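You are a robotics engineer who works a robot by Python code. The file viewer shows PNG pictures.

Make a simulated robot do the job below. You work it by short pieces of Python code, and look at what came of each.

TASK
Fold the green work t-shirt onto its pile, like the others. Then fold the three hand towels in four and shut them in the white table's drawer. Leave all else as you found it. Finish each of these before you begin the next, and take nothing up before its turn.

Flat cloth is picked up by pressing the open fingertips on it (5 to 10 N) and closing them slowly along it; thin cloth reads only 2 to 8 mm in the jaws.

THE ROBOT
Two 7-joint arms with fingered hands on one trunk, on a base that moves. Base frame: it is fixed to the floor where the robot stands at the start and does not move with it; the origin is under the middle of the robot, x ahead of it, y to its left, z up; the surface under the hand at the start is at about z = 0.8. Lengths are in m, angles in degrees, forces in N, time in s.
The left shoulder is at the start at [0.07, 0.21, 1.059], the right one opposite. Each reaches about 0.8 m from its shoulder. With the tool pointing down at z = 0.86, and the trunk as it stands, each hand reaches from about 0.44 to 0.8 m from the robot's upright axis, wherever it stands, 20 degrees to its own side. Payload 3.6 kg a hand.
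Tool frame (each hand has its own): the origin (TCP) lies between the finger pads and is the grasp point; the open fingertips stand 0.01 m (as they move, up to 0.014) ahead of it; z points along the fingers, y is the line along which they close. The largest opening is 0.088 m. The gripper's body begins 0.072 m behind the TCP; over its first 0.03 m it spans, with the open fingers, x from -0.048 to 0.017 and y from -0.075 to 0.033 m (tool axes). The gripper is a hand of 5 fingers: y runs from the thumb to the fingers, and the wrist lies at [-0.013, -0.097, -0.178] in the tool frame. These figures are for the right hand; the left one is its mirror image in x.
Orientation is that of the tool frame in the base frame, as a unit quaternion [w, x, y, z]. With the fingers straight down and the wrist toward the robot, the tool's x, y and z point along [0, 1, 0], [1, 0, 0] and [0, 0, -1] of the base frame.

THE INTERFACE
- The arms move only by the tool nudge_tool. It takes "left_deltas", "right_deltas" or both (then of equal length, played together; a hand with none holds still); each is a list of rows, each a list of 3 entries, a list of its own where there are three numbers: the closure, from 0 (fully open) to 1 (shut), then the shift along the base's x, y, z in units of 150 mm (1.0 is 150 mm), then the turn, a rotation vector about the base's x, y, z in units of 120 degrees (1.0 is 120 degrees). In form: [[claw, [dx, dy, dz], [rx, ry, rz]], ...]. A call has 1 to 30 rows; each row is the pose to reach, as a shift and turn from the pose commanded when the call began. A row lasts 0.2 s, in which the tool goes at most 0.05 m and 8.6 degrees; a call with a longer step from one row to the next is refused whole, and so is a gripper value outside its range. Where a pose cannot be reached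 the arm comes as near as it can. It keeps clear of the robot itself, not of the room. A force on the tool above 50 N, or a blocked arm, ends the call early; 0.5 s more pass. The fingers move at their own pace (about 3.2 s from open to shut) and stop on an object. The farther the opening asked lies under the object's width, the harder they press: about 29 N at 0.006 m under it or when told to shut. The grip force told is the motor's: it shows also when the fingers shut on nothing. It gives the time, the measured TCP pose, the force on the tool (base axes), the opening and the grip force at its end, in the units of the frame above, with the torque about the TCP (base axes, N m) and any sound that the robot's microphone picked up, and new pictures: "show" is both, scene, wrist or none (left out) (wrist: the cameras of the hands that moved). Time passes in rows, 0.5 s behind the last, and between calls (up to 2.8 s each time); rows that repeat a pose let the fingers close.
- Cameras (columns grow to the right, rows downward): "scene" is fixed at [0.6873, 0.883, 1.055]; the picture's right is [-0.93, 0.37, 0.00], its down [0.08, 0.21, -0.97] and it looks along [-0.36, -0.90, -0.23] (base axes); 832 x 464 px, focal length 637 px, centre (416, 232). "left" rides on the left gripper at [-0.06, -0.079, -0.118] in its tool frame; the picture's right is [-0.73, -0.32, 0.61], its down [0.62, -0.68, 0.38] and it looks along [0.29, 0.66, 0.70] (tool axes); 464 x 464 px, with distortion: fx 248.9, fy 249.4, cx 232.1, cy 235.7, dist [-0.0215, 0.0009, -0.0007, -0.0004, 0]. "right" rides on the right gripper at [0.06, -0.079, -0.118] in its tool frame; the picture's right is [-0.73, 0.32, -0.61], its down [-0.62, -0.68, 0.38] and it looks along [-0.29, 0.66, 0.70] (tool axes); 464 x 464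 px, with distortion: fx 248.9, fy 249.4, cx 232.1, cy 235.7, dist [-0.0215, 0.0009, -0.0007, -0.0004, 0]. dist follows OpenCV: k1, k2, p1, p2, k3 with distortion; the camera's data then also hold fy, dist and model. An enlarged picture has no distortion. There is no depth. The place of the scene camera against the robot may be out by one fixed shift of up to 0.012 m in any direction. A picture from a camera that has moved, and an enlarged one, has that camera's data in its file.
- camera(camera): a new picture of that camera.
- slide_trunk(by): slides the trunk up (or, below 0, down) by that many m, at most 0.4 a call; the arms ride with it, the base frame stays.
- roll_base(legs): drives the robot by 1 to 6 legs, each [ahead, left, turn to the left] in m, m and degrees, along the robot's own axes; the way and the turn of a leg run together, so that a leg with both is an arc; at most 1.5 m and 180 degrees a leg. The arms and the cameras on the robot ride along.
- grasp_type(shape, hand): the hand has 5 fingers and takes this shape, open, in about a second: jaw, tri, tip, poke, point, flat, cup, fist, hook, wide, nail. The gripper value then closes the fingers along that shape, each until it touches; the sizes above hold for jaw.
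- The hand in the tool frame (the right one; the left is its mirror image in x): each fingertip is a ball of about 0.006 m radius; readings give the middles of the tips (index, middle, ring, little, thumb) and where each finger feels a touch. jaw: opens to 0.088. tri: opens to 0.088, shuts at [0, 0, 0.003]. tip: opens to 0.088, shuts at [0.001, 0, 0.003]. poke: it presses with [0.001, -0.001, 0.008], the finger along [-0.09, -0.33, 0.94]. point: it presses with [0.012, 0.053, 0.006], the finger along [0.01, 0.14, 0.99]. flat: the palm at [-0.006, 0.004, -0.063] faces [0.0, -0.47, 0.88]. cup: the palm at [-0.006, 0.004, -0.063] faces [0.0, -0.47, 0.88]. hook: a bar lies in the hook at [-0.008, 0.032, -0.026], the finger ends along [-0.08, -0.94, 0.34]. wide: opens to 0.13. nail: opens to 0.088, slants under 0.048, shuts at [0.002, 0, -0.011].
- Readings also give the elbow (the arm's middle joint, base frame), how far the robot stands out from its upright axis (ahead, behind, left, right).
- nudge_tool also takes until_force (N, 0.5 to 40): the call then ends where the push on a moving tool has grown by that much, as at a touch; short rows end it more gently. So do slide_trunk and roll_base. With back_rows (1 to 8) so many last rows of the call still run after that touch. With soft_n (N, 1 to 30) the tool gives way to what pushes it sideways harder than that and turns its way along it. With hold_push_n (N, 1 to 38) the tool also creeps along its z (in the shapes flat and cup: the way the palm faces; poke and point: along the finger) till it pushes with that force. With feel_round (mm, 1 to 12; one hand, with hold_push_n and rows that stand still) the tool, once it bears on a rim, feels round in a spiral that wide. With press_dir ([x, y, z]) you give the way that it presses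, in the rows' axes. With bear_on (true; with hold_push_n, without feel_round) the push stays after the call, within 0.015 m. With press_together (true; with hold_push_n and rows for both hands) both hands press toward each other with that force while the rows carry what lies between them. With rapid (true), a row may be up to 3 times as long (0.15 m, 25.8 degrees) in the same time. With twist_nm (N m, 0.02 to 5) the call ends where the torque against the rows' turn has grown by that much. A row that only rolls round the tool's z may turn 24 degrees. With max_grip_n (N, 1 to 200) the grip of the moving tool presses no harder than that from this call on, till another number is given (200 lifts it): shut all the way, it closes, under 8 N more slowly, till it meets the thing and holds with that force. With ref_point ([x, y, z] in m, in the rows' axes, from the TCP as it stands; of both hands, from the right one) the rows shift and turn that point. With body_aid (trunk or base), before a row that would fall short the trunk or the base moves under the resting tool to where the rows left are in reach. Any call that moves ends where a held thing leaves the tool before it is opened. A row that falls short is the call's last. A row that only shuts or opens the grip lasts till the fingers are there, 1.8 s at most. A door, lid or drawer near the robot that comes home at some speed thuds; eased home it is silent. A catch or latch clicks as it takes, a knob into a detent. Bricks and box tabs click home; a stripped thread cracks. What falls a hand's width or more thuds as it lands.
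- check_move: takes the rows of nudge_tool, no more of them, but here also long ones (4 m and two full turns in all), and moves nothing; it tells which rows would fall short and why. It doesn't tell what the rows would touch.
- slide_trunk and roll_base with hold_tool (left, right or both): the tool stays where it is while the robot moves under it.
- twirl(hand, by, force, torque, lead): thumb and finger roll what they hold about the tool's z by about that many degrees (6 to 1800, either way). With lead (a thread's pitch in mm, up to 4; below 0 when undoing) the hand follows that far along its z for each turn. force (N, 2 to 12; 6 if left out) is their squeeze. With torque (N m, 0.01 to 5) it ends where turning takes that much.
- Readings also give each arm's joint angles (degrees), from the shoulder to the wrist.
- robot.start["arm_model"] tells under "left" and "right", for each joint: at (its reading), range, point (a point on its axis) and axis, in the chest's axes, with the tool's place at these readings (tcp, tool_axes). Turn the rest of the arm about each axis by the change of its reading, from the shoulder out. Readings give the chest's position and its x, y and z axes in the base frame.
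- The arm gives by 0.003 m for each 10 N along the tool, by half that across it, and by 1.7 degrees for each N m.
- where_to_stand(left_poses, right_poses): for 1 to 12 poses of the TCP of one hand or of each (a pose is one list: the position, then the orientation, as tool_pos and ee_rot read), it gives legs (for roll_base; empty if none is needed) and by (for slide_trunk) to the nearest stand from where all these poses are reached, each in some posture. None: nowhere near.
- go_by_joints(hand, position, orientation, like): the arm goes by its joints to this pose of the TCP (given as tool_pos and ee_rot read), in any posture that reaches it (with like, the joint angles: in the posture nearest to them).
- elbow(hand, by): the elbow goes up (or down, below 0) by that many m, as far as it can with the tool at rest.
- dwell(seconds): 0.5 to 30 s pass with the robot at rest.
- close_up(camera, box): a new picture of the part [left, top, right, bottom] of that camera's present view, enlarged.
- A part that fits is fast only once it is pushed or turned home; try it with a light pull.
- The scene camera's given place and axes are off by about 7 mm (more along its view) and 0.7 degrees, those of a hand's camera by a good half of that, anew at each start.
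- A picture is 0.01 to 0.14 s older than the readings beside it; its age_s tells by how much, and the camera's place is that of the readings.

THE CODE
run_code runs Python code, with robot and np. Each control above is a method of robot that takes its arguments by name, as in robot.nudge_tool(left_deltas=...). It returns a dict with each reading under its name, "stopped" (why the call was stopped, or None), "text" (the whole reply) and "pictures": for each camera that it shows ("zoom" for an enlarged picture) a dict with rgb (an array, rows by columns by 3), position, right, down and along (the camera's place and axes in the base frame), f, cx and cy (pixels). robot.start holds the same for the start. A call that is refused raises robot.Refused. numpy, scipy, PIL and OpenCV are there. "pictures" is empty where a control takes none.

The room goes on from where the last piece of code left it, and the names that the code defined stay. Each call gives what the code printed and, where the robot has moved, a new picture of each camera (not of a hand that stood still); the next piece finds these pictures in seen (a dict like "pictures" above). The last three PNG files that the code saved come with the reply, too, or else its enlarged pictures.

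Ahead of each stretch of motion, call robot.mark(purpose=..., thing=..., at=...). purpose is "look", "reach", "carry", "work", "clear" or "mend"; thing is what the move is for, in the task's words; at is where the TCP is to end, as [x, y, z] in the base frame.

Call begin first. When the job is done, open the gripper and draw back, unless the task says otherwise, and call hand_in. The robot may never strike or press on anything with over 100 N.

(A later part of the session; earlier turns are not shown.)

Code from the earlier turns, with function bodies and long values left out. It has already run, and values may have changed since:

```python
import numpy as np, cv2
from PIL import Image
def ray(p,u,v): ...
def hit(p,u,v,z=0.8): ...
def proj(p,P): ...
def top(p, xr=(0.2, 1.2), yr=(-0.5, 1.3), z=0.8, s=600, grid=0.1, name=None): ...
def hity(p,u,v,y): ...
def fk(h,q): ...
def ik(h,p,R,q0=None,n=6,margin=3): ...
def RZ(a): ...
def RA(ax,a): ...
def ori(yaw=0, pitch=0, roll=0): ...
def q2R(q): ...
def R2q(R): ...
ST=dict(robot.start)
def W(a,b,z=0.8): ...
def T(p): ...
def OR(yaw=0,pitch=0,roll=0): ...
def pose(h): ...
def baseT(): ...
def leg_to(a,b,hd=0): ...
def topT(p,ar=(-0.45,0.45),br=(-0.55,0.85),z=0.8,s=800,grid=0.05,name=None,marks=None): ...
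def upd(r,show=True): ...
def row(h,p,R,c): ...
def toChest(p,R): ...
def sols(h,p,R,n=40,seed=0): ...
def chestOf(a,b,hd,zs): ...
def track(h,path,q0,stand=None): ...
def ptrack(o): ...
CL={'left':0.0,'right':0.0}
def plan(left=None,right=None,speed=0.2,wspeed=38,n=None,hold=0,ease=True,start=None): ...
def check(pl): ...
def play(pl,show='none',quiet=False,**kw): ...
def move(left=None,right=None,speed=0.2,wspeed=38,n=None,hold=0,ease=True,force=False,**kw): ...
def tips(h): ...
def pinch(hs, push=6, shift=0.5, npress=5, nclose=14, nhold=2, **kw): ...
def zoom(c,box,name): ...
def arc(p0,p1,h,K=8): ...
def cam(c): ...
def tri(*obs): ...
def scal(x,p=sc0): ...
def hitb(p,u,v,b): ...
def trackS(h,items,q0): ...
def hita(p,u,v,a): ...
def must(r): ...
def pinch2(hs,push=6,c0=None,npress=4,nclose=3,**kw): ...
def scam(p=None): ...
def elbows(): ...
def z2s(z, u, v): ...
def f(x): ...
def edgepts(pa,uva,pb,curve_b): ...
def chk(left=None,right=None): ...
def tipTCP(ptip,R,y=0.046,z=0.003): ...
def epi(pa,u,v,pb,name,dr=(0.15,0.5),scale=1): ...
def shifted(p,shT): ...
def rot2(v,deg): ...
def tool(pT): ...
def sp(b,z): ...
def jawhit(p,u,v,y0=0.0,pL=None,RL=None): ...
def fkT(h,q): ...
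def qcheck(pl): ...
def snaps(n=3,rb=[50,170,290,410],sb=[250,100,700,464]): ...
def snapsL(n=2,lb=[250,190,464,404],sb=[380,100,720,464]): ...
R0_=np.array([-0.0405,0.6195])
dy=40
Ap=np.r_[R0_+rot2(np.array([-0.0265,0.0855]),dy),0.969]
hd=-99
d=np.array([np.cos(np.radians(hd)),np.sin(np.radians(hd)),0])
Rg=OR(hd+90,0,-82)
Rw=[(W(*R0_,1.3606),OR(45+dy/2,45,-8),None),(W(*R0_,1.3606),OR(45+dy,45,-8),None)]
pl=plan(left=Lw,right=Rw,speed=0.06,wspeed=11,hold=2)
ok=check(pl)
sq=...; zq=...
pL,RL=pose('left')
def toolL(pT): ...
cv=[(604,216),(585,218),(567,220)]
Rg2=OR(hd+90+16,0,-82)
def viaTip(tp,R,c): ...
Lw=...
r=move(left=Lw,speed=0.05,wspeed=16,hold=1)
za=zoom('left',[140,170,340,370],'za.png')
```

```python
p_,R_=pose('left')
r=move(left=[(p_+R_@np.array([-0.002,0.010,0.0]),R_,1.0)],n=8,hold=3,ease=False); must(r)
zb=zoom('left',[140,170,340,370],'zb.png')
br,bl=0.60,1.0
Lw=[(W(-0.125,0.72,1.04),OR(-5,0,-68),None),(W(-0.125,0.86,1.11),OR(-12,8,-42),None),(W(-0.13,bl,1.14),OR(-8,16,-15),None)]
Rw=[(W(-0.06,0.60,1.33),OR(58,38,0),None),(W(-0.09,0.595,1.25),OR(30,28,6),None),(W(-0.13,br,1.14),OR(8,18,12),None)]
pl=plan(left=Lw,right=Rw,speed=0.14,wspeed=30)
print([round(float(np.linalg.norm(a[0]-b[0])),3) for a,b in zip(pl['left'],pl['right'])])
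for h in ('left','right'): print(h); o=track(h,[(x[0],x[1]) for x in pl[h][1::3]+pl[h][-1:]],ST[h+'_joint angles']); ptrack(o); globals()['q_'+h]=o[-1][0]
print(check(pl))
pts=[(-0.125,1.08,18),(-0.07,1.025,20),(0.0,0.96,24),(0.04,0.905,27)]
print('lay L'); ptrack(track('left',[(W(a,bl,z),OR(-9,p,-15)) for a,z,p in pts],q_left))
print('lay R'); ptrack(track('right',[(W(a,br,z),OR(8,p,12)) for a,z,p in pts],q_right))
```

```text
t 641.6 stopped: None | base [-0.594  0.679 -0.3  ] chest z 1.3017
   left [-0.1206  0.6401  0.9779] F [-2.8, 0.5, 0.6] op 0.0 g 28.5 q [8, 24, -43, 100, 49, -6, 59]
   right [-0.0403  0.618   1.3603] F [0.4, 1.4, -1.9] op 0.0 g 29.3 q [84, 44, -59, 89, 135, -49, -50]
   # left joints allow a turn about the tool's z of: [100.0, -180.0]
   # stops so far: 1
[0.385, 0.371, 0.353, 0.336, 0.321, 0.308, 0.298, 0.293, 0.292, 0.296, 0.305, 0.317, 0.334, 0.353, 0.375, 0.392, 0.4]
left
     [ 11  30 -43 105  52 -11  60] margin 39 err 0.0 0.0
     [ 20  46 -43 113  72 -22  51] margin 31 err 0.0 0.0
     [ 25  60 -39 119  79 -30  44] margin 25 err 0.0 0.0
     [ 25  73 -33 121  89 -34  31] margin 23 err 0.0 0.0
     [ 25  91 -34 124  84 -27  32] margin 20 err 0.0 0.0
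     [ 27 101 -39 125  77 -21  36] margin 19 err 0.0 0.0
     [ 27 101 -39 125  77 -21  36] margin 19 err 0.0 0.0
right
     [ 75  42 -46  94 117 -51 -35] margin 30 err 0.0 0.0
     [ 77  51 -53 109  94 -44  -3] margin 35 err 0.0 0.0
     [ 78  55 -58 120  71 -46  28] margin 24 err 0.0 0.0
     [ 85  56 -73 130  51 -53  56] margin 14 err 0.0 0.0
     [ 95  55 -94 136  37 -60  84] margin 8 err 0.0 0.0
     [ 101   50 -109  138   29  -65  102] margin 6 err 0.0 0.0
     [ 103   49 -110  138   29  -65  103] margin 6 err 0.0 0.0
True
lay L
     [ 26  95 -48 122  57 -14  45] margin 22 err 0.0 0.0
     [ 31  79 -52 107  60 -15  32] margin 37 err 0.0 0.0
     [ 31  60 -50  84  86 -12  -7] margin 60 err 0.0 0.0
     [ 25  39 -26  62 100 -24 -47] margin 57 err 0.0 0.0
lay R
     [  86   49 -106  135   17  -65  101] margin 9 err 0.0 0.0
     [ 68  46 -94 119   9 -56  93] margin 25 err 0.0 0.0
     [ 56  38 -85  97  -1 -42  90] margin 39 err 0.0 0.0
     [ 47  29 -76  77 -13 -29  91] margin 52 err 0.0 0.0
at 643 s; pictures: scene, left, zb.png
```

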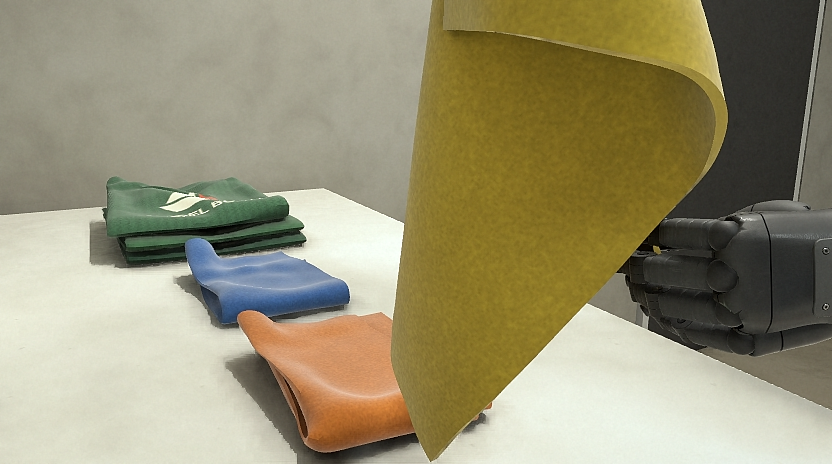

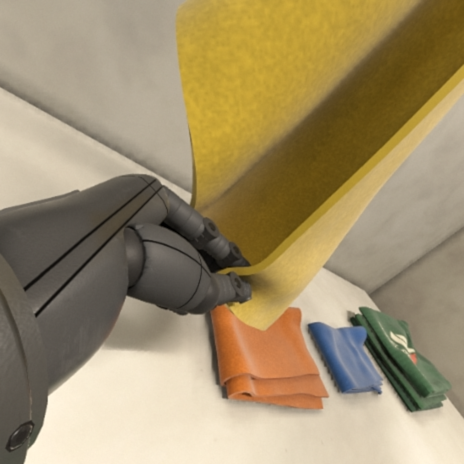

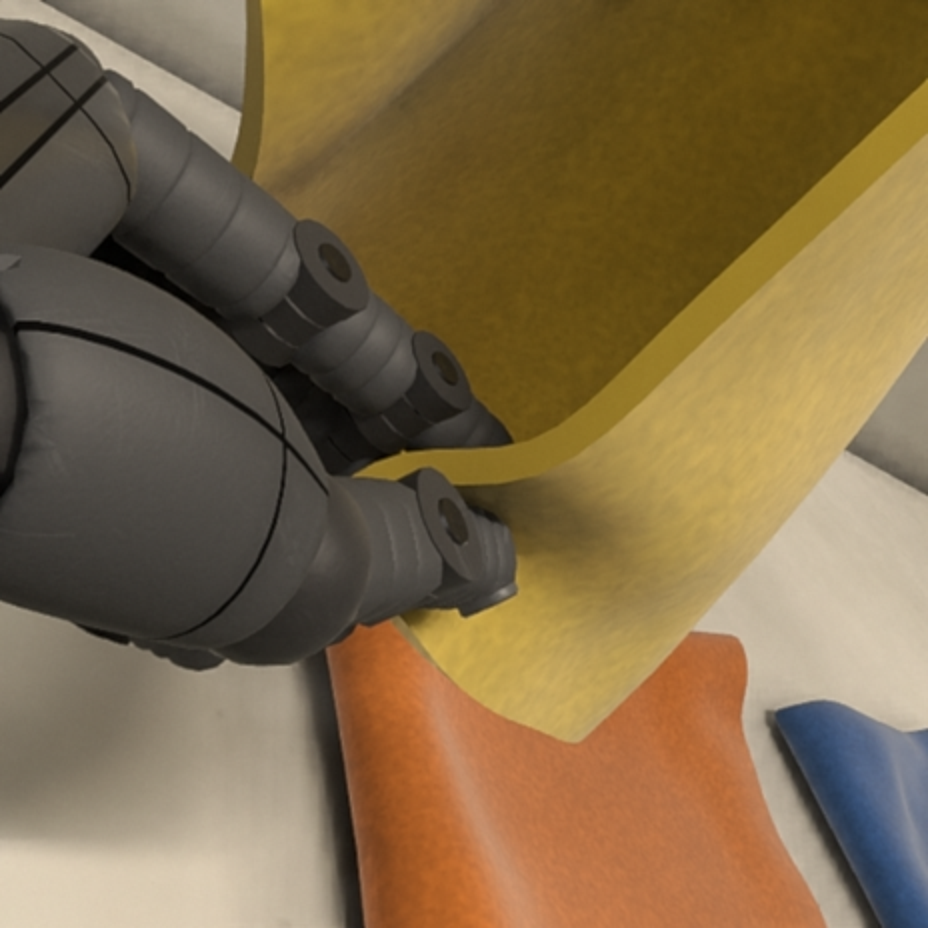

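```python
robot.mark(purpose='work',thing='yellow hand towel: spread it',at=Rw[-1][0].tolist())
r=play(pl); must(r)
```

```text
t 646.6 stopped: None | base [-0.594  0.679 -0.3  ] chest z 1.301
   left [-0.1296  1.0007  1.1405] F [-0.9, 0.0, 0.4] op 0.0 g 29.1 q [26, 101, -38, 126, 77, -21, 36]
   right [-0.1308  0.6019  1.1402] F [-0.5, 0.3, -0.7] op 0.0 g 29.0 q [84, 52, -90, 139, 30, -71, 91]
   # left joints allow a turn about the tool's z of: [0.0, -50.0]
   # right joints allow a turn about the tool's z of: [80.0, -50.0]
   # stops so far: 1
at 647 s; pictures: scene, right, left
```

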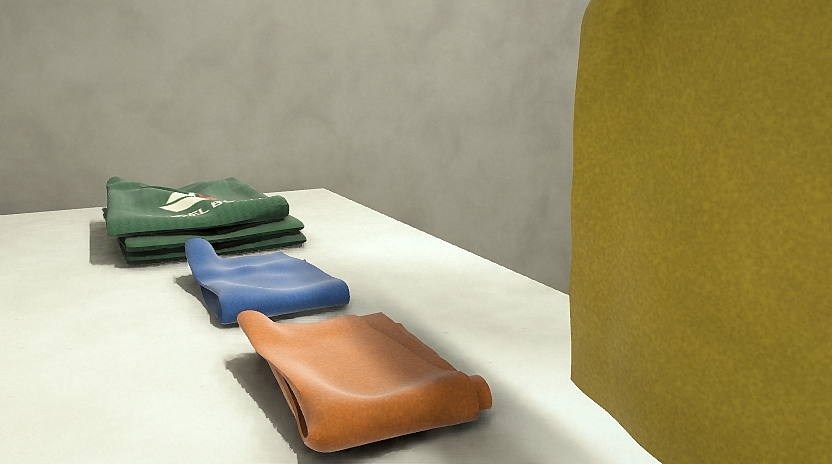

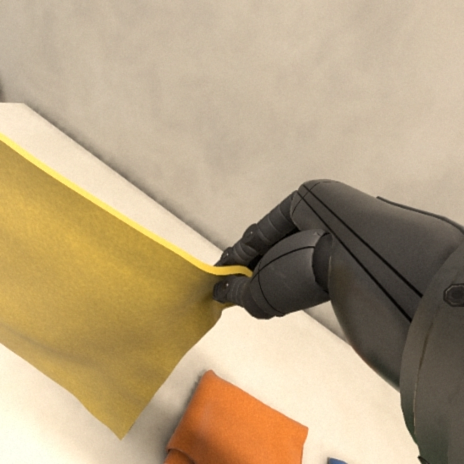

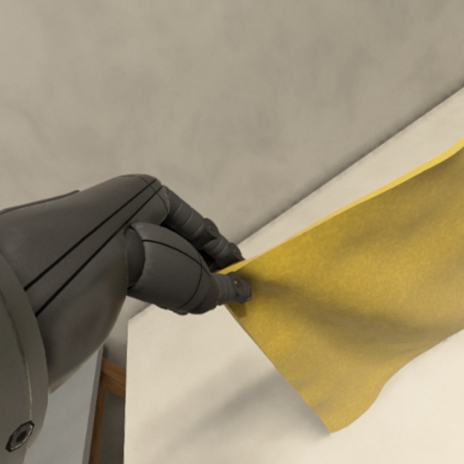

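```python
ps=scam(); pr=cam('right'); pl_=cam('left')
print('R corner',tri((ps,571,378),(pr,121,438)),'L corner',[T(hit(pl_,331,432,z)).round(3) for z in (0.86,0.87)])
br,bl=0.598,1.005
pts=[(-0.125,1.075,18),(-0.07,1.02,20),(-0.005,0.958,24),(0.03,0.905,27)]
Lw=[(W(a,bl,z),OR(-9,p,-15),None) for a,z,p in pts]; Rw=[(W(a,br,z),OR(8,p,12),None) for a,z,p in pts]
pl=plan(left=Lw,right=Rw,speed=0.11,wspeed=30); ok=check(pl); print(ok)
if ok:
    robot.mark(purpose='work',thing='yellow hand towel: lay it and fold it lengthwise',at=Rw[-1][0].tolist())
    r=play(pl); must(r)
    r=upd(robot.roll_base(legs=[leg_to(-0.495,0.679,-0.3)])); must(r)
```

```text
R corner (array([-0.1374,  0.5772,  0.863 ]), [0.3, 0.1]) L corner [array([-0.135,  1.018,  0.86 ]), array([-0.138,  1.018,  0.87 ])]
True
t 652.8 stopped: None | base [-0.594  0.679 -0.3  ] chest z 1.3019
   left [0.0295 1.0051 0.9042] F [-0.4, -1.2, 1.1] op 0.0 g 29.9 q [27, 46, -37, 66, 112, -17, -49]
   right [0.0298 0.5978 0.9048] F [-0.9, 1.8, -0.4] op 0.0 g 29.4 q [55, 32, -92, 81, -18, -33, 108]
   # left joints allow a turn about the tool's z of: [50.0, 0.0]
   # right joints allow a turn about the tool's z of: [140.0, -120.0]
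   # stops so far: 1
t 654.7 stopped: None | base [-0.493  0.675  0.1  ] chest z 1.3019
   left [0.1314 1.0065 0.9034] F [-1.3, -0.9, 0.4] op 0.0 g 28.5 q [27, 46, -37, 66, 112, -17, -49]
   right [0.1324 0.5993 0.9038] F [-1.2, 1.7, -0.8] op 0.0 g 29.1 q [56, 32, -92, 81, -18, -33, 108]
   # stops so far: 1
at 655 s; pictures: scene, right, left
```

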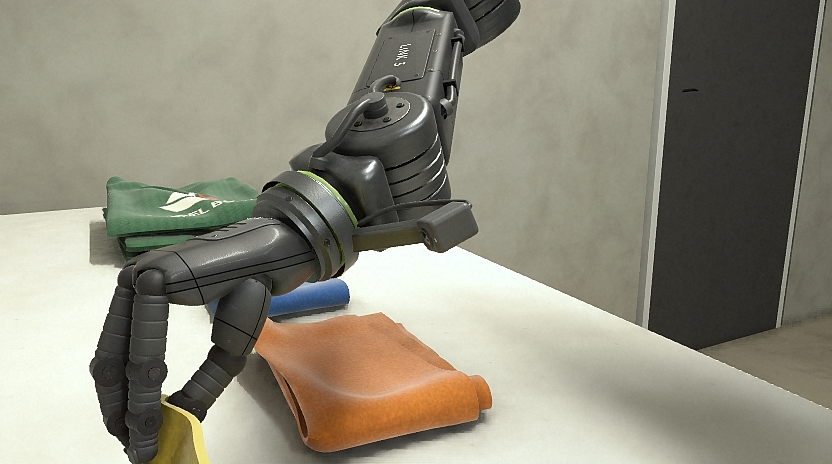

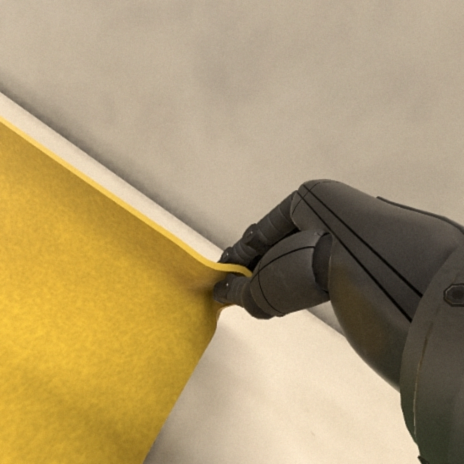

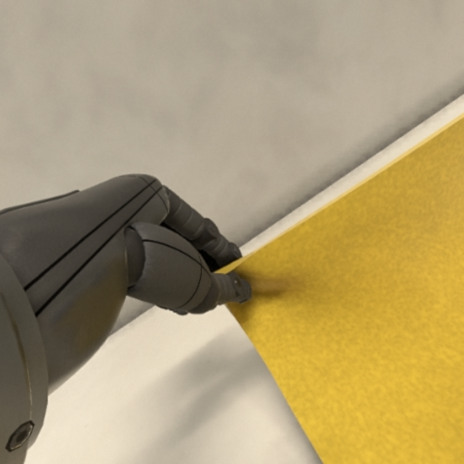

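```python
pts=[(0.06,0.912,27),(-0.005,0.897,27),(-0.04,0.868,27)]
Lw=[(W(a,1.005,z),OR(-9,p,-15),None) for a,z,p in pts]; Rw=[(W(a,0.601,z),OR(8,p,12),None) for a,z,p in pts]
r=move(left=Lw,right=Rw,speed=0.10); must(r)
```

```text
t 657.8 stopped: None | base [-0.493  0.675  0.1  ] chest z 1.3012
   left [-0.0418  1.0049  0.8693] F [-0.9, -0.3, 0.1] op 0.0 g 28.8 q [-18, 49, -9, 96, 112, -11, -57]
   right [-0.0414  0.6008  0.8689] F [0.0, 1.2, -0.2] op 0.0 g 28.9 q [40, 43, -96, 108, -36, -54, 113]
   # left joints allow a turn about the tool's z of: [170.0, -50.0]
   # right joints allow a turn about the tool's z of: [80.0, -300.0]
   # stops so far: 1
at 658 s; pictures: scene, right, left
```

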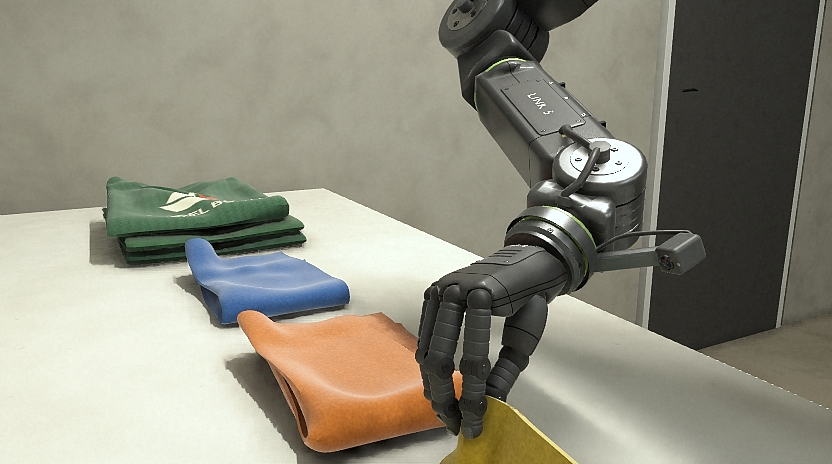

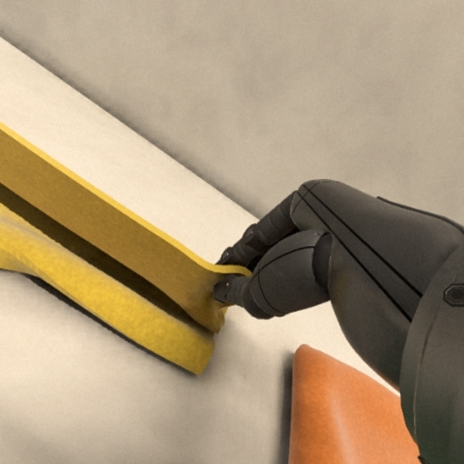

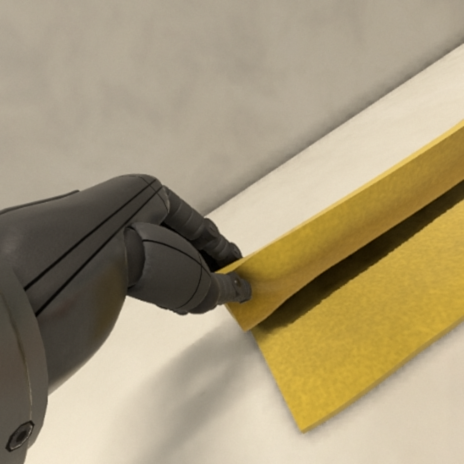

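```python
pr=cam('right'); pl_=cam('left')
print('R',[T(hit(pr,u,v,0.804)).round(3) for u,v in [(198,375),(110,328),(28,274),(0,267)]])
print('L',[T(hit(pl_,u,v,0.802)).round(3) for u,v in [(302,431),(380,380),(463,318)]])
zr=zoom('right',[0,190,240,430],'zr.png')
I1=topT(pl_,ar=(-0.2,0.15),br=(0.5,1.12),z=0.804,s=1400); I2=topT(pr,ar=(-0.2,0.15),br=(0.5,1.12),z=0.804,s=1400)
Image.fromarray(np.vstack([np.array(I1),np.array(I2)])).save('top.png')
```

```text
R [array([-0.052,  0.579,  0.804]), array([-0.061,  0.644,  0.804]), array([-0.063,  0.704,  0.804]), array([-0.07 ,  0.717,  0.804])]
L [array([-0.092,  1.019,  0.802]), array([-0.094,  0.97 ,  0.802]), array([-0.093,  0.913,  0.802])]
at 658 s; pictures: zr.png, top.png
```

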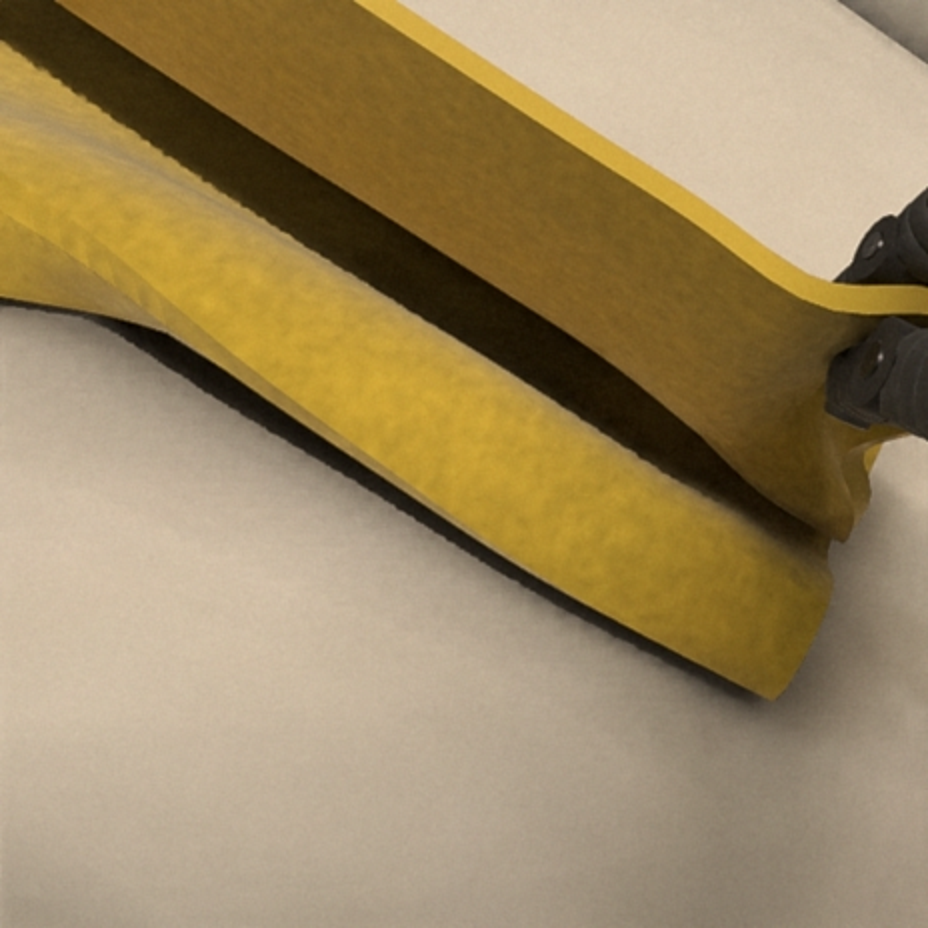

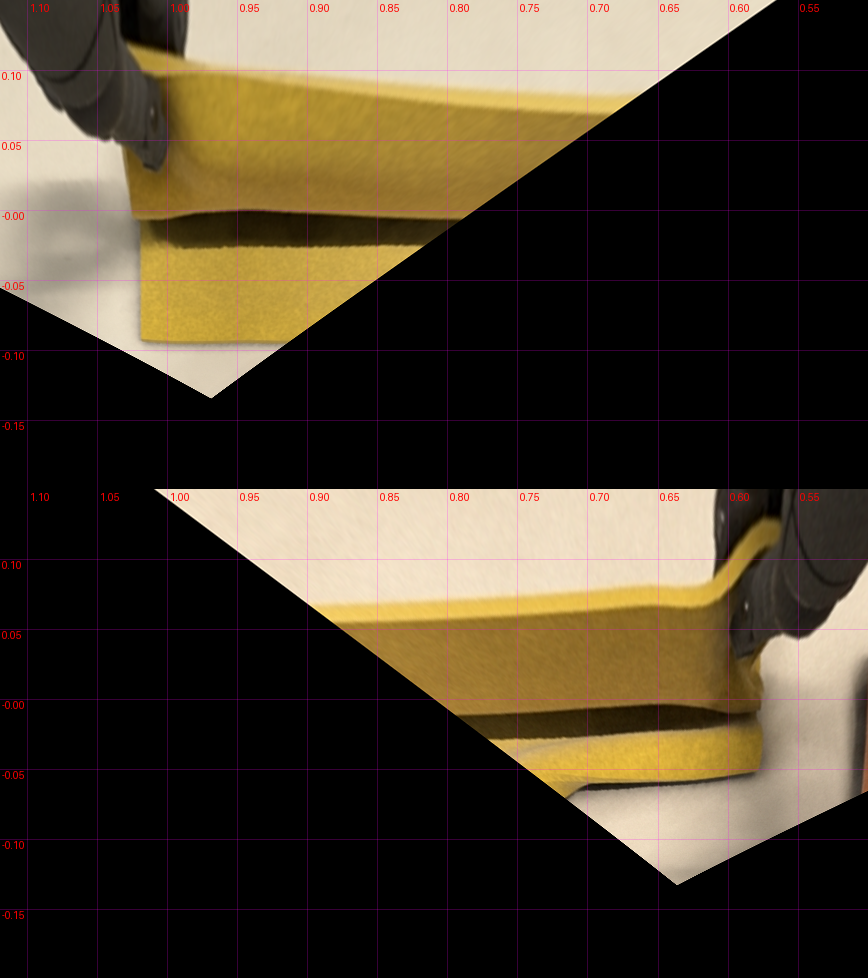

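```python
pts=[(-0.045,0.97,22),(-0.055,1.05,17),(-0.062,1.092,15)]
Lw=[(W(a,1.005,z),OR(-9,p,-15),None) for a,z,p in pts]; Rw=[(W(a,0.601,z),OR(8,p,12),None) for a,z,p in pts]
robot.mark(purpose='mend',thing='yellow hand towel: lay the tucked corner anew',at=Rw[-1][0].tolist())
r=move(left=Lw,right=Rw,speed=0.11); must(r)
```

```text
t 660.7 stopped: None | base [-0.493  0.675  0.1  ] chest z 1.3026
   left [-0.0612  1.0046  1.0918] F [-1.0, 0.0, -0.2] op 0.0 g 29.4 q [-1, 115, -32, 128, 145, 7, -31]
   right [-0.0617  0.6013  1.0923] F [-0.5, 0.2, -1.1] op 0.0 g 29.0 q [68, 52, -85, 142, 22, -74, 89]
   # left joints allow a turn about the tool's z of: [100.0, -30.0]
   # right joints allow a turn about the tool's z of: [10.0, -60.0]
   # stops so far: 1
at 661 s; pictures: scene, right, left
```

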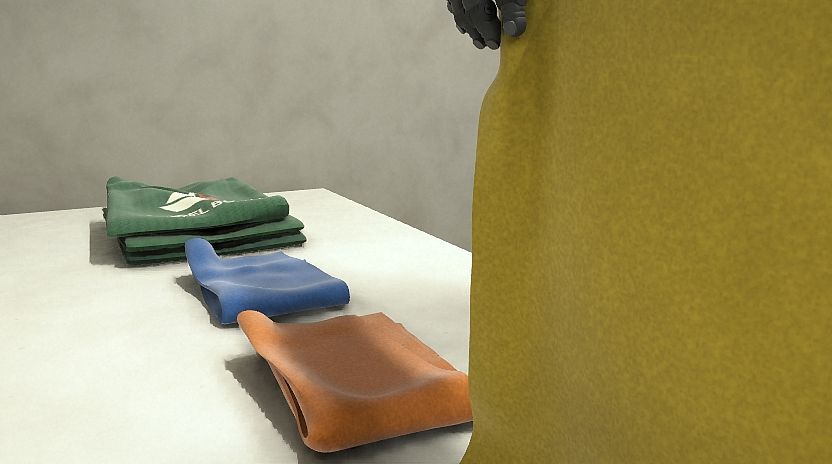

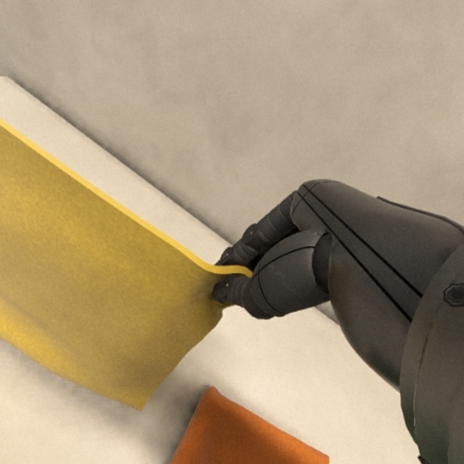

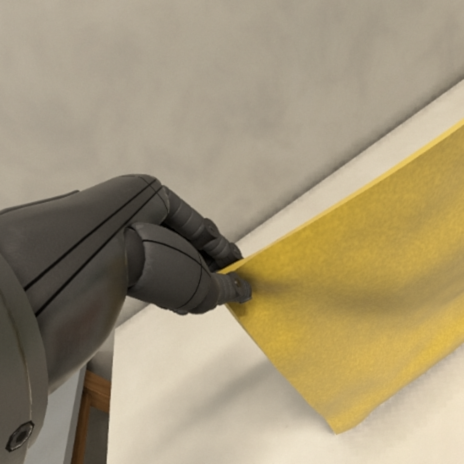

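```python
zr=zoom('right',[0,290,170,460],'zr.png'); zs=zoom('scene',[400,330,580,464],'zs.png'); pr=cam('right'); pl_=cam('left')
print([T(hit(pr,140,410,z)).round(3) for z in (0.802,0.815)],[T(hit(pr,0,337,z)).round(3) for z in (0.802,)],[T(hit(pl_,336,433,z)).round(3) for z in (0.802,0.815)])
```

```text
[array([-0.045,  0.572,  0.802]), array([-0.049,  0.573,  0.815])] [array([-0.07 ,  0.767,  0.802])] [array([-0.071,  1.021,  0.802]), array([-0.074,  1.02 ,  0.815])]
at 664 s; pictures: zr.png, zs.png
```

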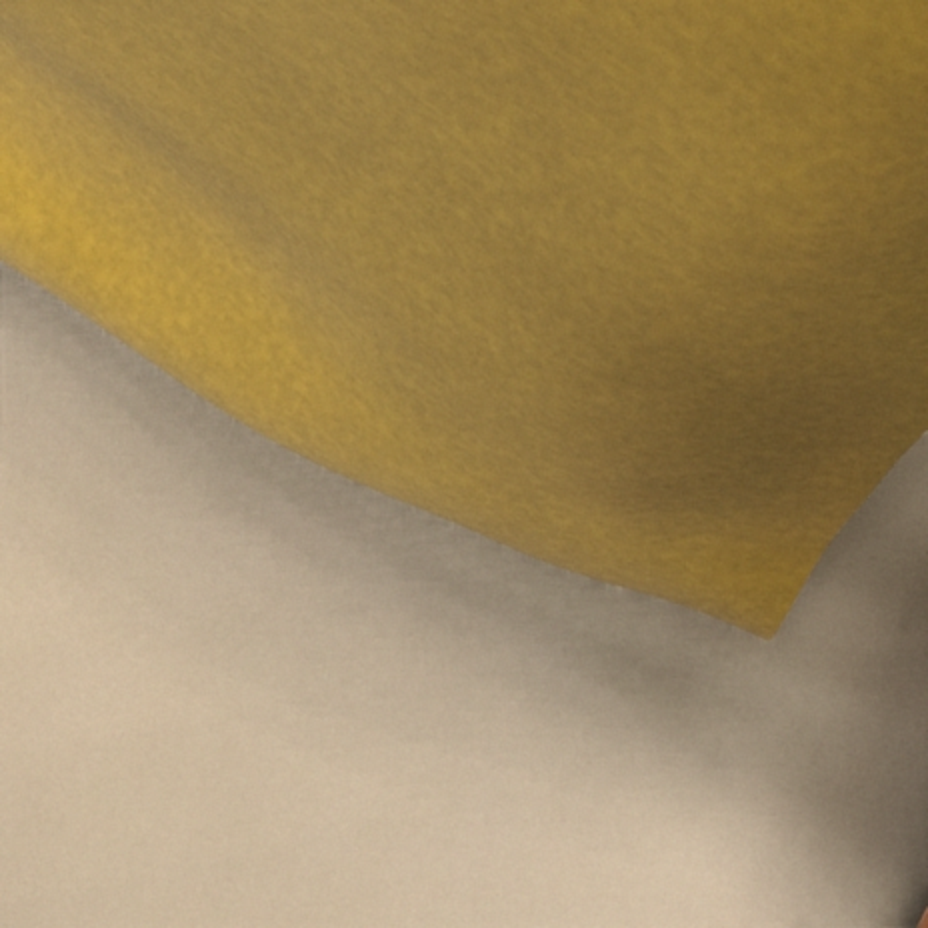

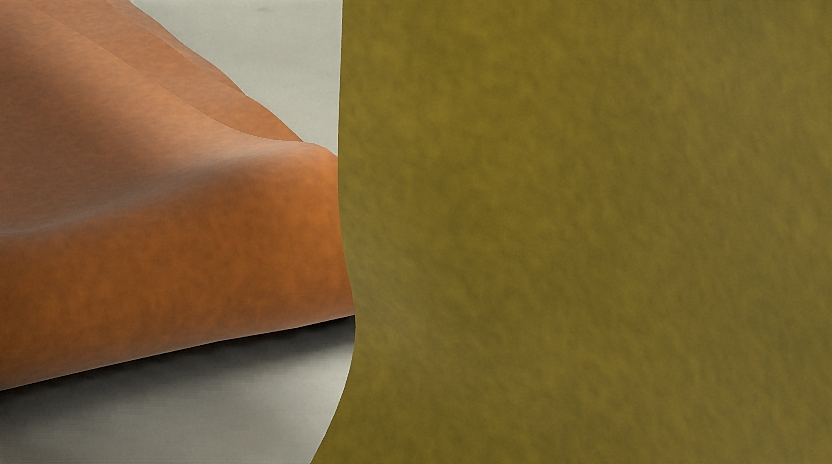

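```python
pts=[(-0.042,1.079,15),(0.0,1.067,16),(0.04,1.045,17)]
Lw=[(W(a,1.005,z),OR(-9,p,-15),None) for a,z,p in pts]; Rw=[(W(a,0.601,z),OR(8,p,12),None) for a,z,p in pts]
robot.mark(purpose='work',thing='yellow hand towel: lay it and fold it lengthwise',at=W(0.0,0.6,0.83).tolist())
r=move(left=Lw,right=Rw,speed=0.08); must(r)
```

```text
t 666.7 stopped: None | base [-0.493  0.675  0.1  ] chest z 1.3019
   left [0.04   1.0049 1.0457] F [-0.6, -0.5, 0.0] op 0.0 g 28.8 q [-51, 112, 16, 107, 136, 6, -22]
   right [0.0396 0.6013 1.0451] F [-1.2, 1.1, -0.5] op 0.0 g 29.1 q [67, 47, -86, 119, 19, -58, 84]
   # left joints allow a turn about the tool's z of: [10.0, -30.0]
   # right joints allow a turn about the tool's z of: [90.0, -60.0]
   # stops so far: 1
at 667 s; pictures: scene, right, left
```

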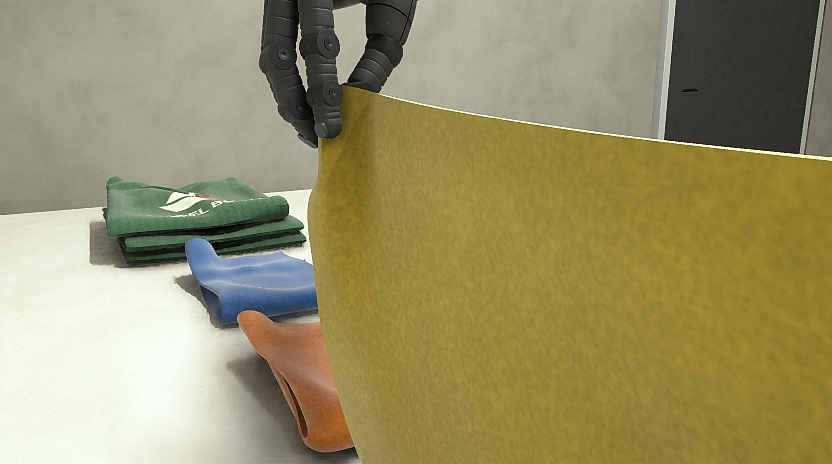

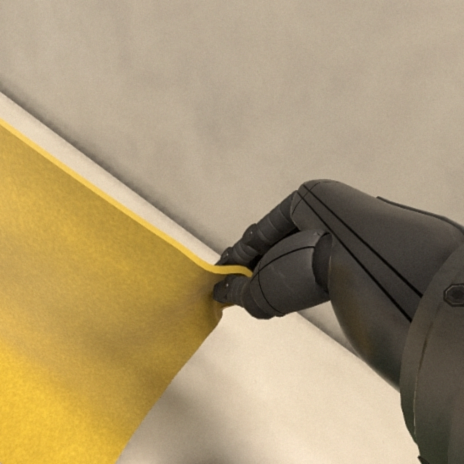

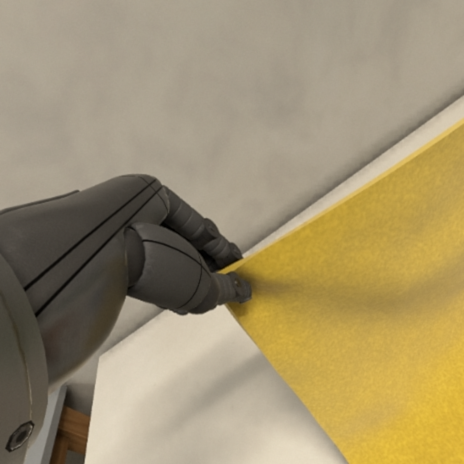

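```python
pts=[(0.095,0.99,21),(0.14,0.94,25),(0.162,0.905,27),(0.10,0.912,27),(0.035,0.897,27),(0.002,0.868,27)]
Lw=[(W(a,1.005,z),OR(-9,p,-15),None) for a,z,p in pts]; Rw=[(W(a,0.601,z),OR(8,p,12),None) for a,z,p in pts]
r=move(left=Lw,right=Rw,speed=0.10); must(r)
pr=cam('right'); pl_=cam('left')
I1=topT(pl_,ar=(-0.15,0.2),br=(0.5,1.12),z=0.803,s=1400); I2=topT(pr,ar=(-0.15,0.2),br=(0.5,1.12),z=0.803,s=1400)
Image.fromarray(np.vstack([np.array(I1),np.array(I2)])).save('top.png')
```

```text
CHECK: ['left hand would fall short: row 6, 7, 8, 9, 10, 11, 12, 13, 14, 15, 16, 17, 18, 19, 20, 21 (row 6: joint 1 at its end (1 is at the shoulder); short by 0.019 m and 1.0 degrees; another posture of the arm reaches the last pose; with body_aid the robot looks for a place from which the rows are in reach)']
Traceback (most recent call last):
  File "code204", line 4, in <module>
    r=move(left=Lw,right=Rw,speed=0.10); must(r)
  File "code10", line 50, in move
    if not check(pl) and not force: raise RuntimeError('would fall short')
                                    ^^^^^^^^^^^^^^^^^^^^^^^^^^^^^^^^^^^^^^
RuntimeError: would fall short
at 667 s; pictures: scene
```

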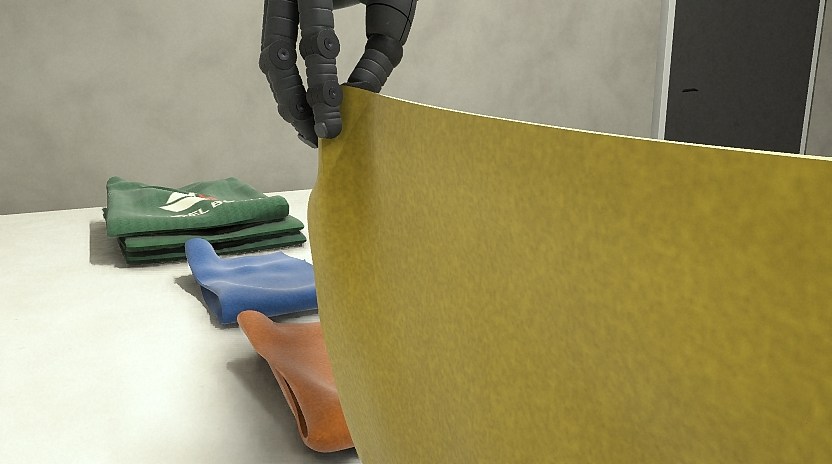

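```python
print(elbows())
for yw,dp,ro in [(-9,0,-15),(-22,0,-15),(-9,12,-15),(-9,-10,-15),(5,0,-15),(-9,0,0),(-9,0,-30),(-22,10,-25)]:
    Lw=[(W(a,1.005,z),OR(yw,p+dp,ro),None) for a,z,p in pts]
    pl=plan(left=Lw,right=Rw,speed=0.10); ok,t=qcheck(pl); ok1,t1=qcheck({'left':pl['left']})
    print((yw,dp,ro),ok,t.strip()[35:90],'| alone',ok1)
```

```text
{'left': [-0.31, 1.17, 1.36], 'right': [-0.21, 0.26, 1.21]}
(-9, 0, -15) False : row 6, 7, 8, 9, 10, 11, 12, 13, 14, 15, 16, 17, 18, 1 | alone False
(-22, 0, -15) False : row 5, 6, 7, 8, 9, 10, 11, 12, 13, 14, 15, 16, 17, 18 | alone False
(-9, 12, -15) False : row 5, 6, 7, 8, 9, 10, 11, 12, 13, 14, 15, 16, 17, 18 | alone False
(-9, -10, -15) False : row 6, 7, 8, 9, 10, 11, 12, 13, 14, 15, 16, 17, 18, 1 | alone False
(5, 0, -15) False : row 6, 7, 8, 9, 10, 11, 12, 13, 14, 15, 16, 17, 18, 1 | alone False
(-9, 0, 0) False : row 6, 7, 8, 9, 10, 11, 12, 13, 14, 15, 16, 17, 18, 1 | alone False
(-9, 0, -30) False : row 5, 6, 7, 8, 9, 10, 11, 12, 13, 14, 15, 16, 17, 18 | alone False
(-22, 10, -25) False : row 4, 5, 6, 7, 8, 9, 10, 11, 12, 13, 14, 15, 16, 17, | alone False
at 667 s; pictures: scene
```

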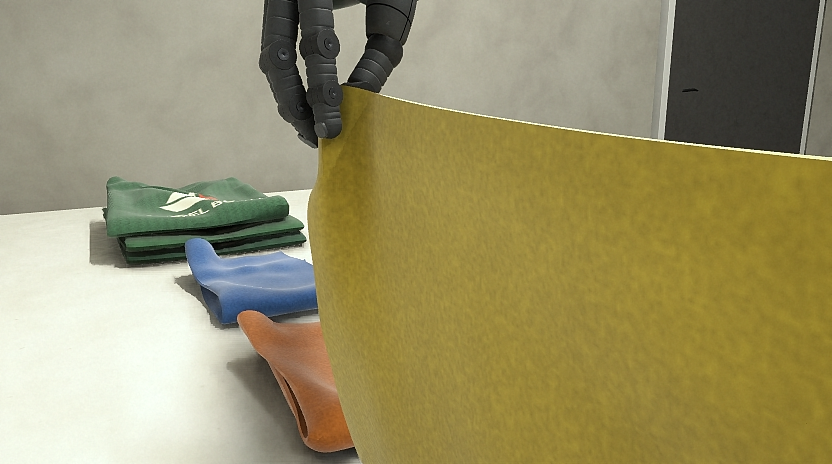

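```python
pts=[(0.055,1.0,20),(0.06,0.95,25),(0.045,0.915,27),(-0.055,0.897,27),(-0.09,0.868,27),(-0.11,0.831,27),(-0.15,0.845,27),(-0.16,0.92,20)]
Lw=[(W(a,1.005,z),OR(-9,p,-15),None) for a,z,p in pts]; Rw=[(W(a,0.601,z),OR(8,p,12),None) for a,z,p in pts]
pl=plan(left=Lw,right=Rw,speed=0.10); print(len(pl['left']),check(pl))
print(ST['stands out'] if 'stands out' in ST else [k for k in ST if 'stand' in k], [ST[k] for k in ST if 'stand' in k])
```

```text
CHECK: ['left hand would fall short: row 5, 6, 7, 8, 9, 10, 11, 12, 13, 14, 15, 16, 17, 18, 19, 20, 21, 22, 23, 24 (row 5: joint 1 at its end (1 is at the shoulder); short by 0.004 m and 0.0 degrees; another posture of the arm reaches the last pose; with body_aid the robot looks for a place from which the rows are in reach)']
26 False
[0.57, 0.27, 0.56, 0.48] [[0.57, 0.27, 0.56, 0.48]]
at 667 s; pictures: scene
```

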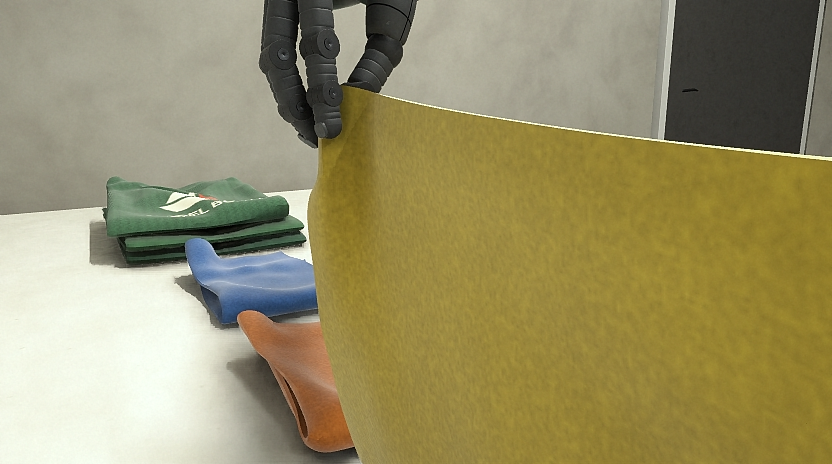

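```python
for sh_ in (0.08,0.10,0.12):
  for name,pp in {'a':[(0.04,1.045,17),(0.07,0.99,21),(0.13,0.94,25),(0.16,0.905,27),(0.10,0.912,27),(0.035,0.897,27),(0.002,0.868,27),(-0.02,0.831,27)],
                'b':[(0.04,1.045,17),(0.045,0.975,21),(0.10,0.925,25),(0.16,0.905,27),(0.10,0.912,27),(0.035,0.897,27),(0.002,0.868,27),(-0.02,0.831,27)]}.items():
    Lw=[(W(a-sh_,1.005,z),OR(-9,p,-15),None) for a,z,p in pp]; Rw=[(W(a-sh_,0.601,z),OR(8,p,12),None) for a,z,p in pp]
    pl=plan(left=Lw,right=Rw,speed=0.12); ok,t=qcheck(pl); print(sh_,name,len(pl['left']),ok,t.strip()[8:110])
```

```text
0.08 a 24 False 'left hand would fall short: row 10, 11, 12, 13, 14, 15, 16, 17, 18, 19, 20, 21, 22, 23, 24 (row 10: j
0.08 b 25 False 'left hand would fall short: row 10, 11, 12, 13, 14, 15, 16, 17, 18, 19, 20, 21, 22, 23, 24, 25 (row 1
0.1 a 25 False 'left hand would fall short: row 11, 12, 13, 14, 15, 16, 17, 18, 19, 20, 21, 22, 23, 24, 25 (row 11: j
0.1 b 26 True 
0.12 a 25 True 
0.12 b 26 True
at 667 s; pictures: scene
```

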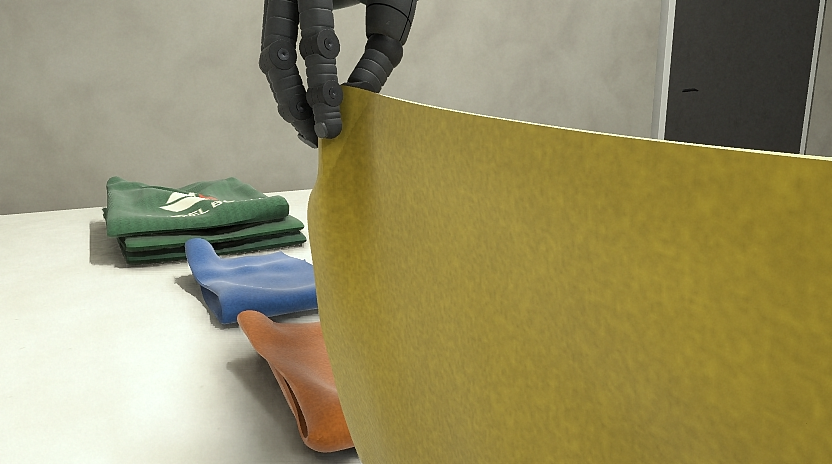

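```python
r=upd(robot.roll_base(legs=[leg_to(-0.393,0.675,0.1)],hold_tool='both')); must(r)
pp=[(0.045,0.975,21),(0.10,0.925,25),(0.16,0.905,27),(0.10,0.912,27),(0.035,0.897,27),(0.002,0.868,27)]
Lw=[(W(a,1.005,z),OR(-9,p,-15),None) for a,z,p in pp]; Rw=[(W(a,0.601,z),OR(8,p,12),None) for a,z,p in pp]
pl=plan(left=Lw,right=Rw,speed=0.10); print(len(pl['left']),check(pl)); print(elbows())
```

```text
t 669.8 stopped: None | base [-0.394  0.675 -0.2  ] chest z 1.3019
   left [0.0385 1.0043 1.046 ] F [-0.4, 0.0, 0.2] op 0.0 g 28.9 q [-12, 109, -28, 125, 131, 13, -24]
   right [0.0384 0.6005 1.0454] F [-0.1, 0.7, -0.8] op 0.0 g 29.1 q [61, 52, -89, 139, 9, -71, 91]
   # stops so far: 1
22 True
{'left': [-0.28, 1.18, 1.38], 'right': [-0.14, 0.24, 1.2]}
at 671 s; pictures: scene
```

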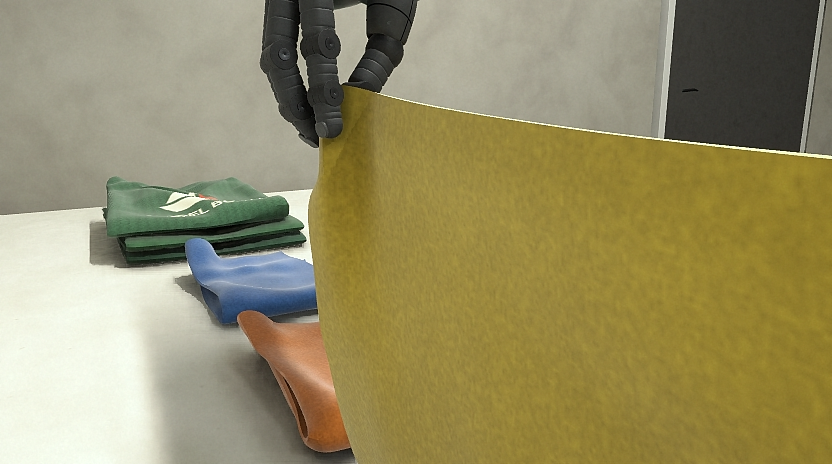

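```python
r=play(pl); must(r)
pr=cam('right'); pl_=cam('left')
I1=topT(pl_,ar=(-0.15,0.2),br=(0.5,1.12),z=0.803,s=1400); I2=topT(pr,ar=(-0.15,0.2),br=(0.5,1.12),z=0.803,s=1400)
Image.fromarray(np.vstack([np.array(I1),np.array(I2)])).save('top.png')
```

```text
t 676.2 stopped: None | base [-0.394  0.675 -0.2  ] chest z 1.3017
   left [0.0022 1.0053 0.8681] F [-0.8, -0.4, 0.6] op 0.0 g 28.7 q [-32, 49, -2, 102, 132, -10, -78]
   right [0.0026 0.6011 0.8672] F [-0.6, 1.4, -0.6] op 0.0 g 29.3 q [33, 45, -96, 114, -42, -59, 112]
   # left joints allow a turn about the tool's z of: [190.0, -50.0]
   # right joints allow a turn about the tool's z of: [80.0, -280.0]
   # stops so far: 1
at 676 s; pictures: scene, right, left, top.png
```

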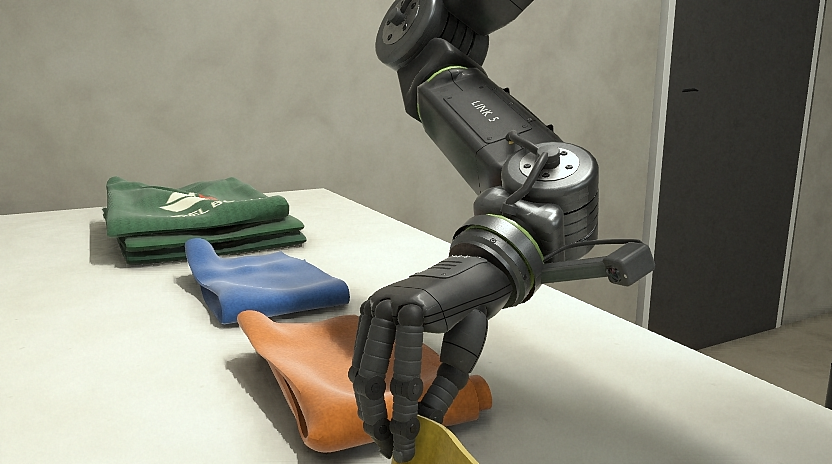

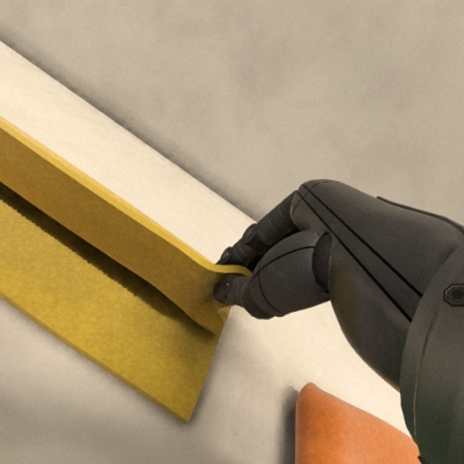

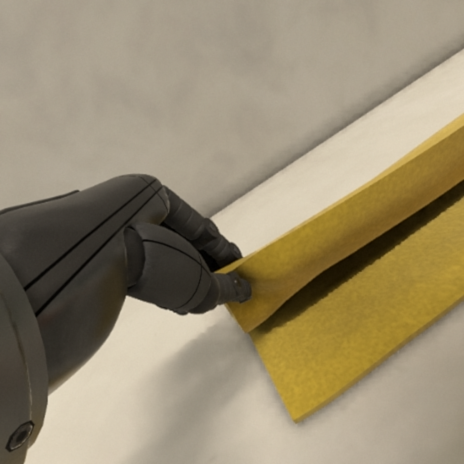

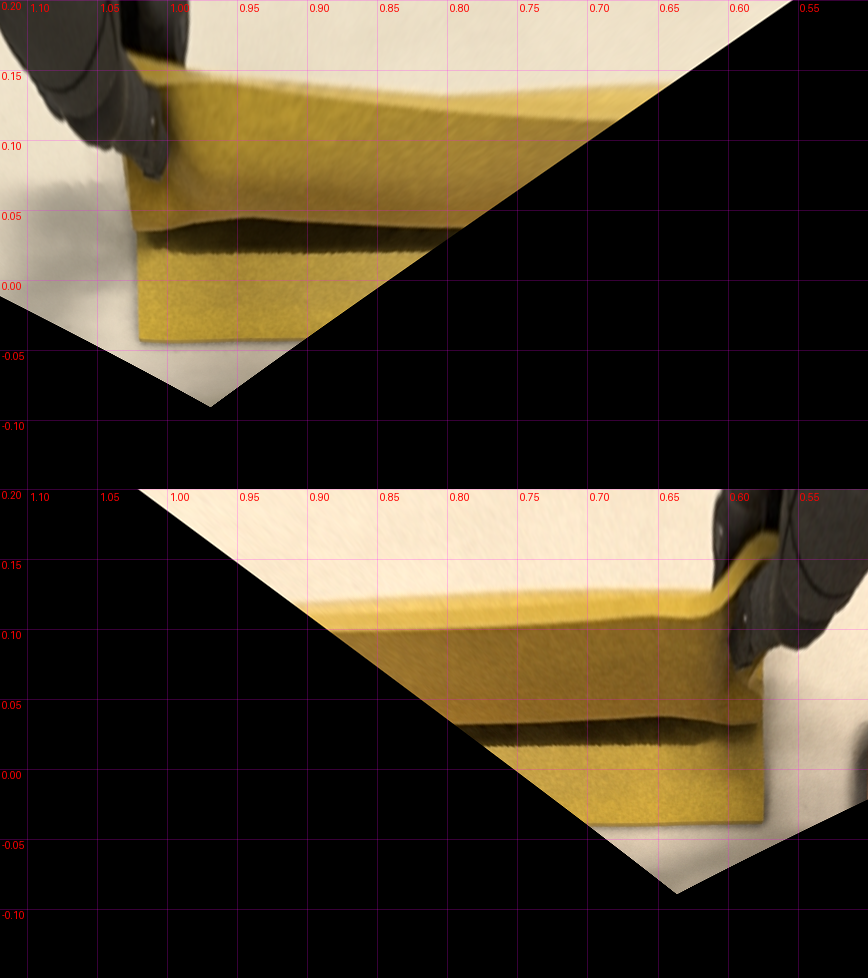

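```python
RL=OR(-9,27,-15); RR_=OR(8,27,12)
L1=W(-0.011,1.004,0.83); R1=W(-0.009,0.599,0.83)
pl1=plan(left=[(L1,RL,1.0)],right=[(R1,RR_,1.0)],n=4,ease=False)
pl2=plan(left=[(L1,RL,0.66)],right=[(R1,RR_,0.66)],n=5,hold=2,ease=False,start={'left':(L1,RL),'right':(R1,RR_)})
CL0=dict(CL); CL.update(left=0.66,right=0.66)
Lw=[(W(-0.052,1.008,0.842),RL,0.62),(W(-0.06,1.005,0.925),OR(-28,12,-8),0.5)]
Rw=[(W(-0.05,0.595,0.842),RR_,0.62),(W(-0.06,0.56,0.93),OR(22,12,10),0.5)]
pl3=plan(left=Lw,right=Rw,speed=0.09,start={'left':(L1,RL),'right':(R1,RR_)}); CL.update(CL0)
pl={h:pl1[h]+pl2[h]+pl3[h] for h in pl1}
ok=check(pl); print(ok,len(pl['left']))
if ok:
    robot.mark(purpose='clear',thing='yellow hand towel, first fold',at=Lw[-1][0].tolist())
    r=play(pl); must(r)
    pl_=cam('left'); pr=cam('right')
    I1=topT(pl_,ar=(-0.15,0.2),br=(0.5,1.12),z=0.81,s=1400); I2=topT(pr,ar=(-0.15,0.2),br=(0.5,1.12),z=0.81,s=1400)
    Image.fromarray(np.vstack([np.array(I1),np.array(I2)])).save('top.png')
```

```text
True 20
t 682.7 stopped: None | base [-0.394  0.675 -0.2  ] chest z 1.3016
   left [-0.0595  1.0054  0.9242] F [-0.7, 0.5, 0.6] op 0.0435 g 0.1 q [-65, 73, 22, 120, 99, -10, -37]
   right [-0.0602  0.5597  0.9309] F [-0.4, 0.5, -0.5] op 0.0435 g 0.1 q [47, 64, -102, 137, -15, -49, 92]
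   # left joints allow a turn about the tool's z of: [0.0, 0.0]
   # right joints allow a turn about the tool's z of: [30.0, -280.0]
   # stops so far: 1
at 683 s; pictures: scene, right, left, top.png
```

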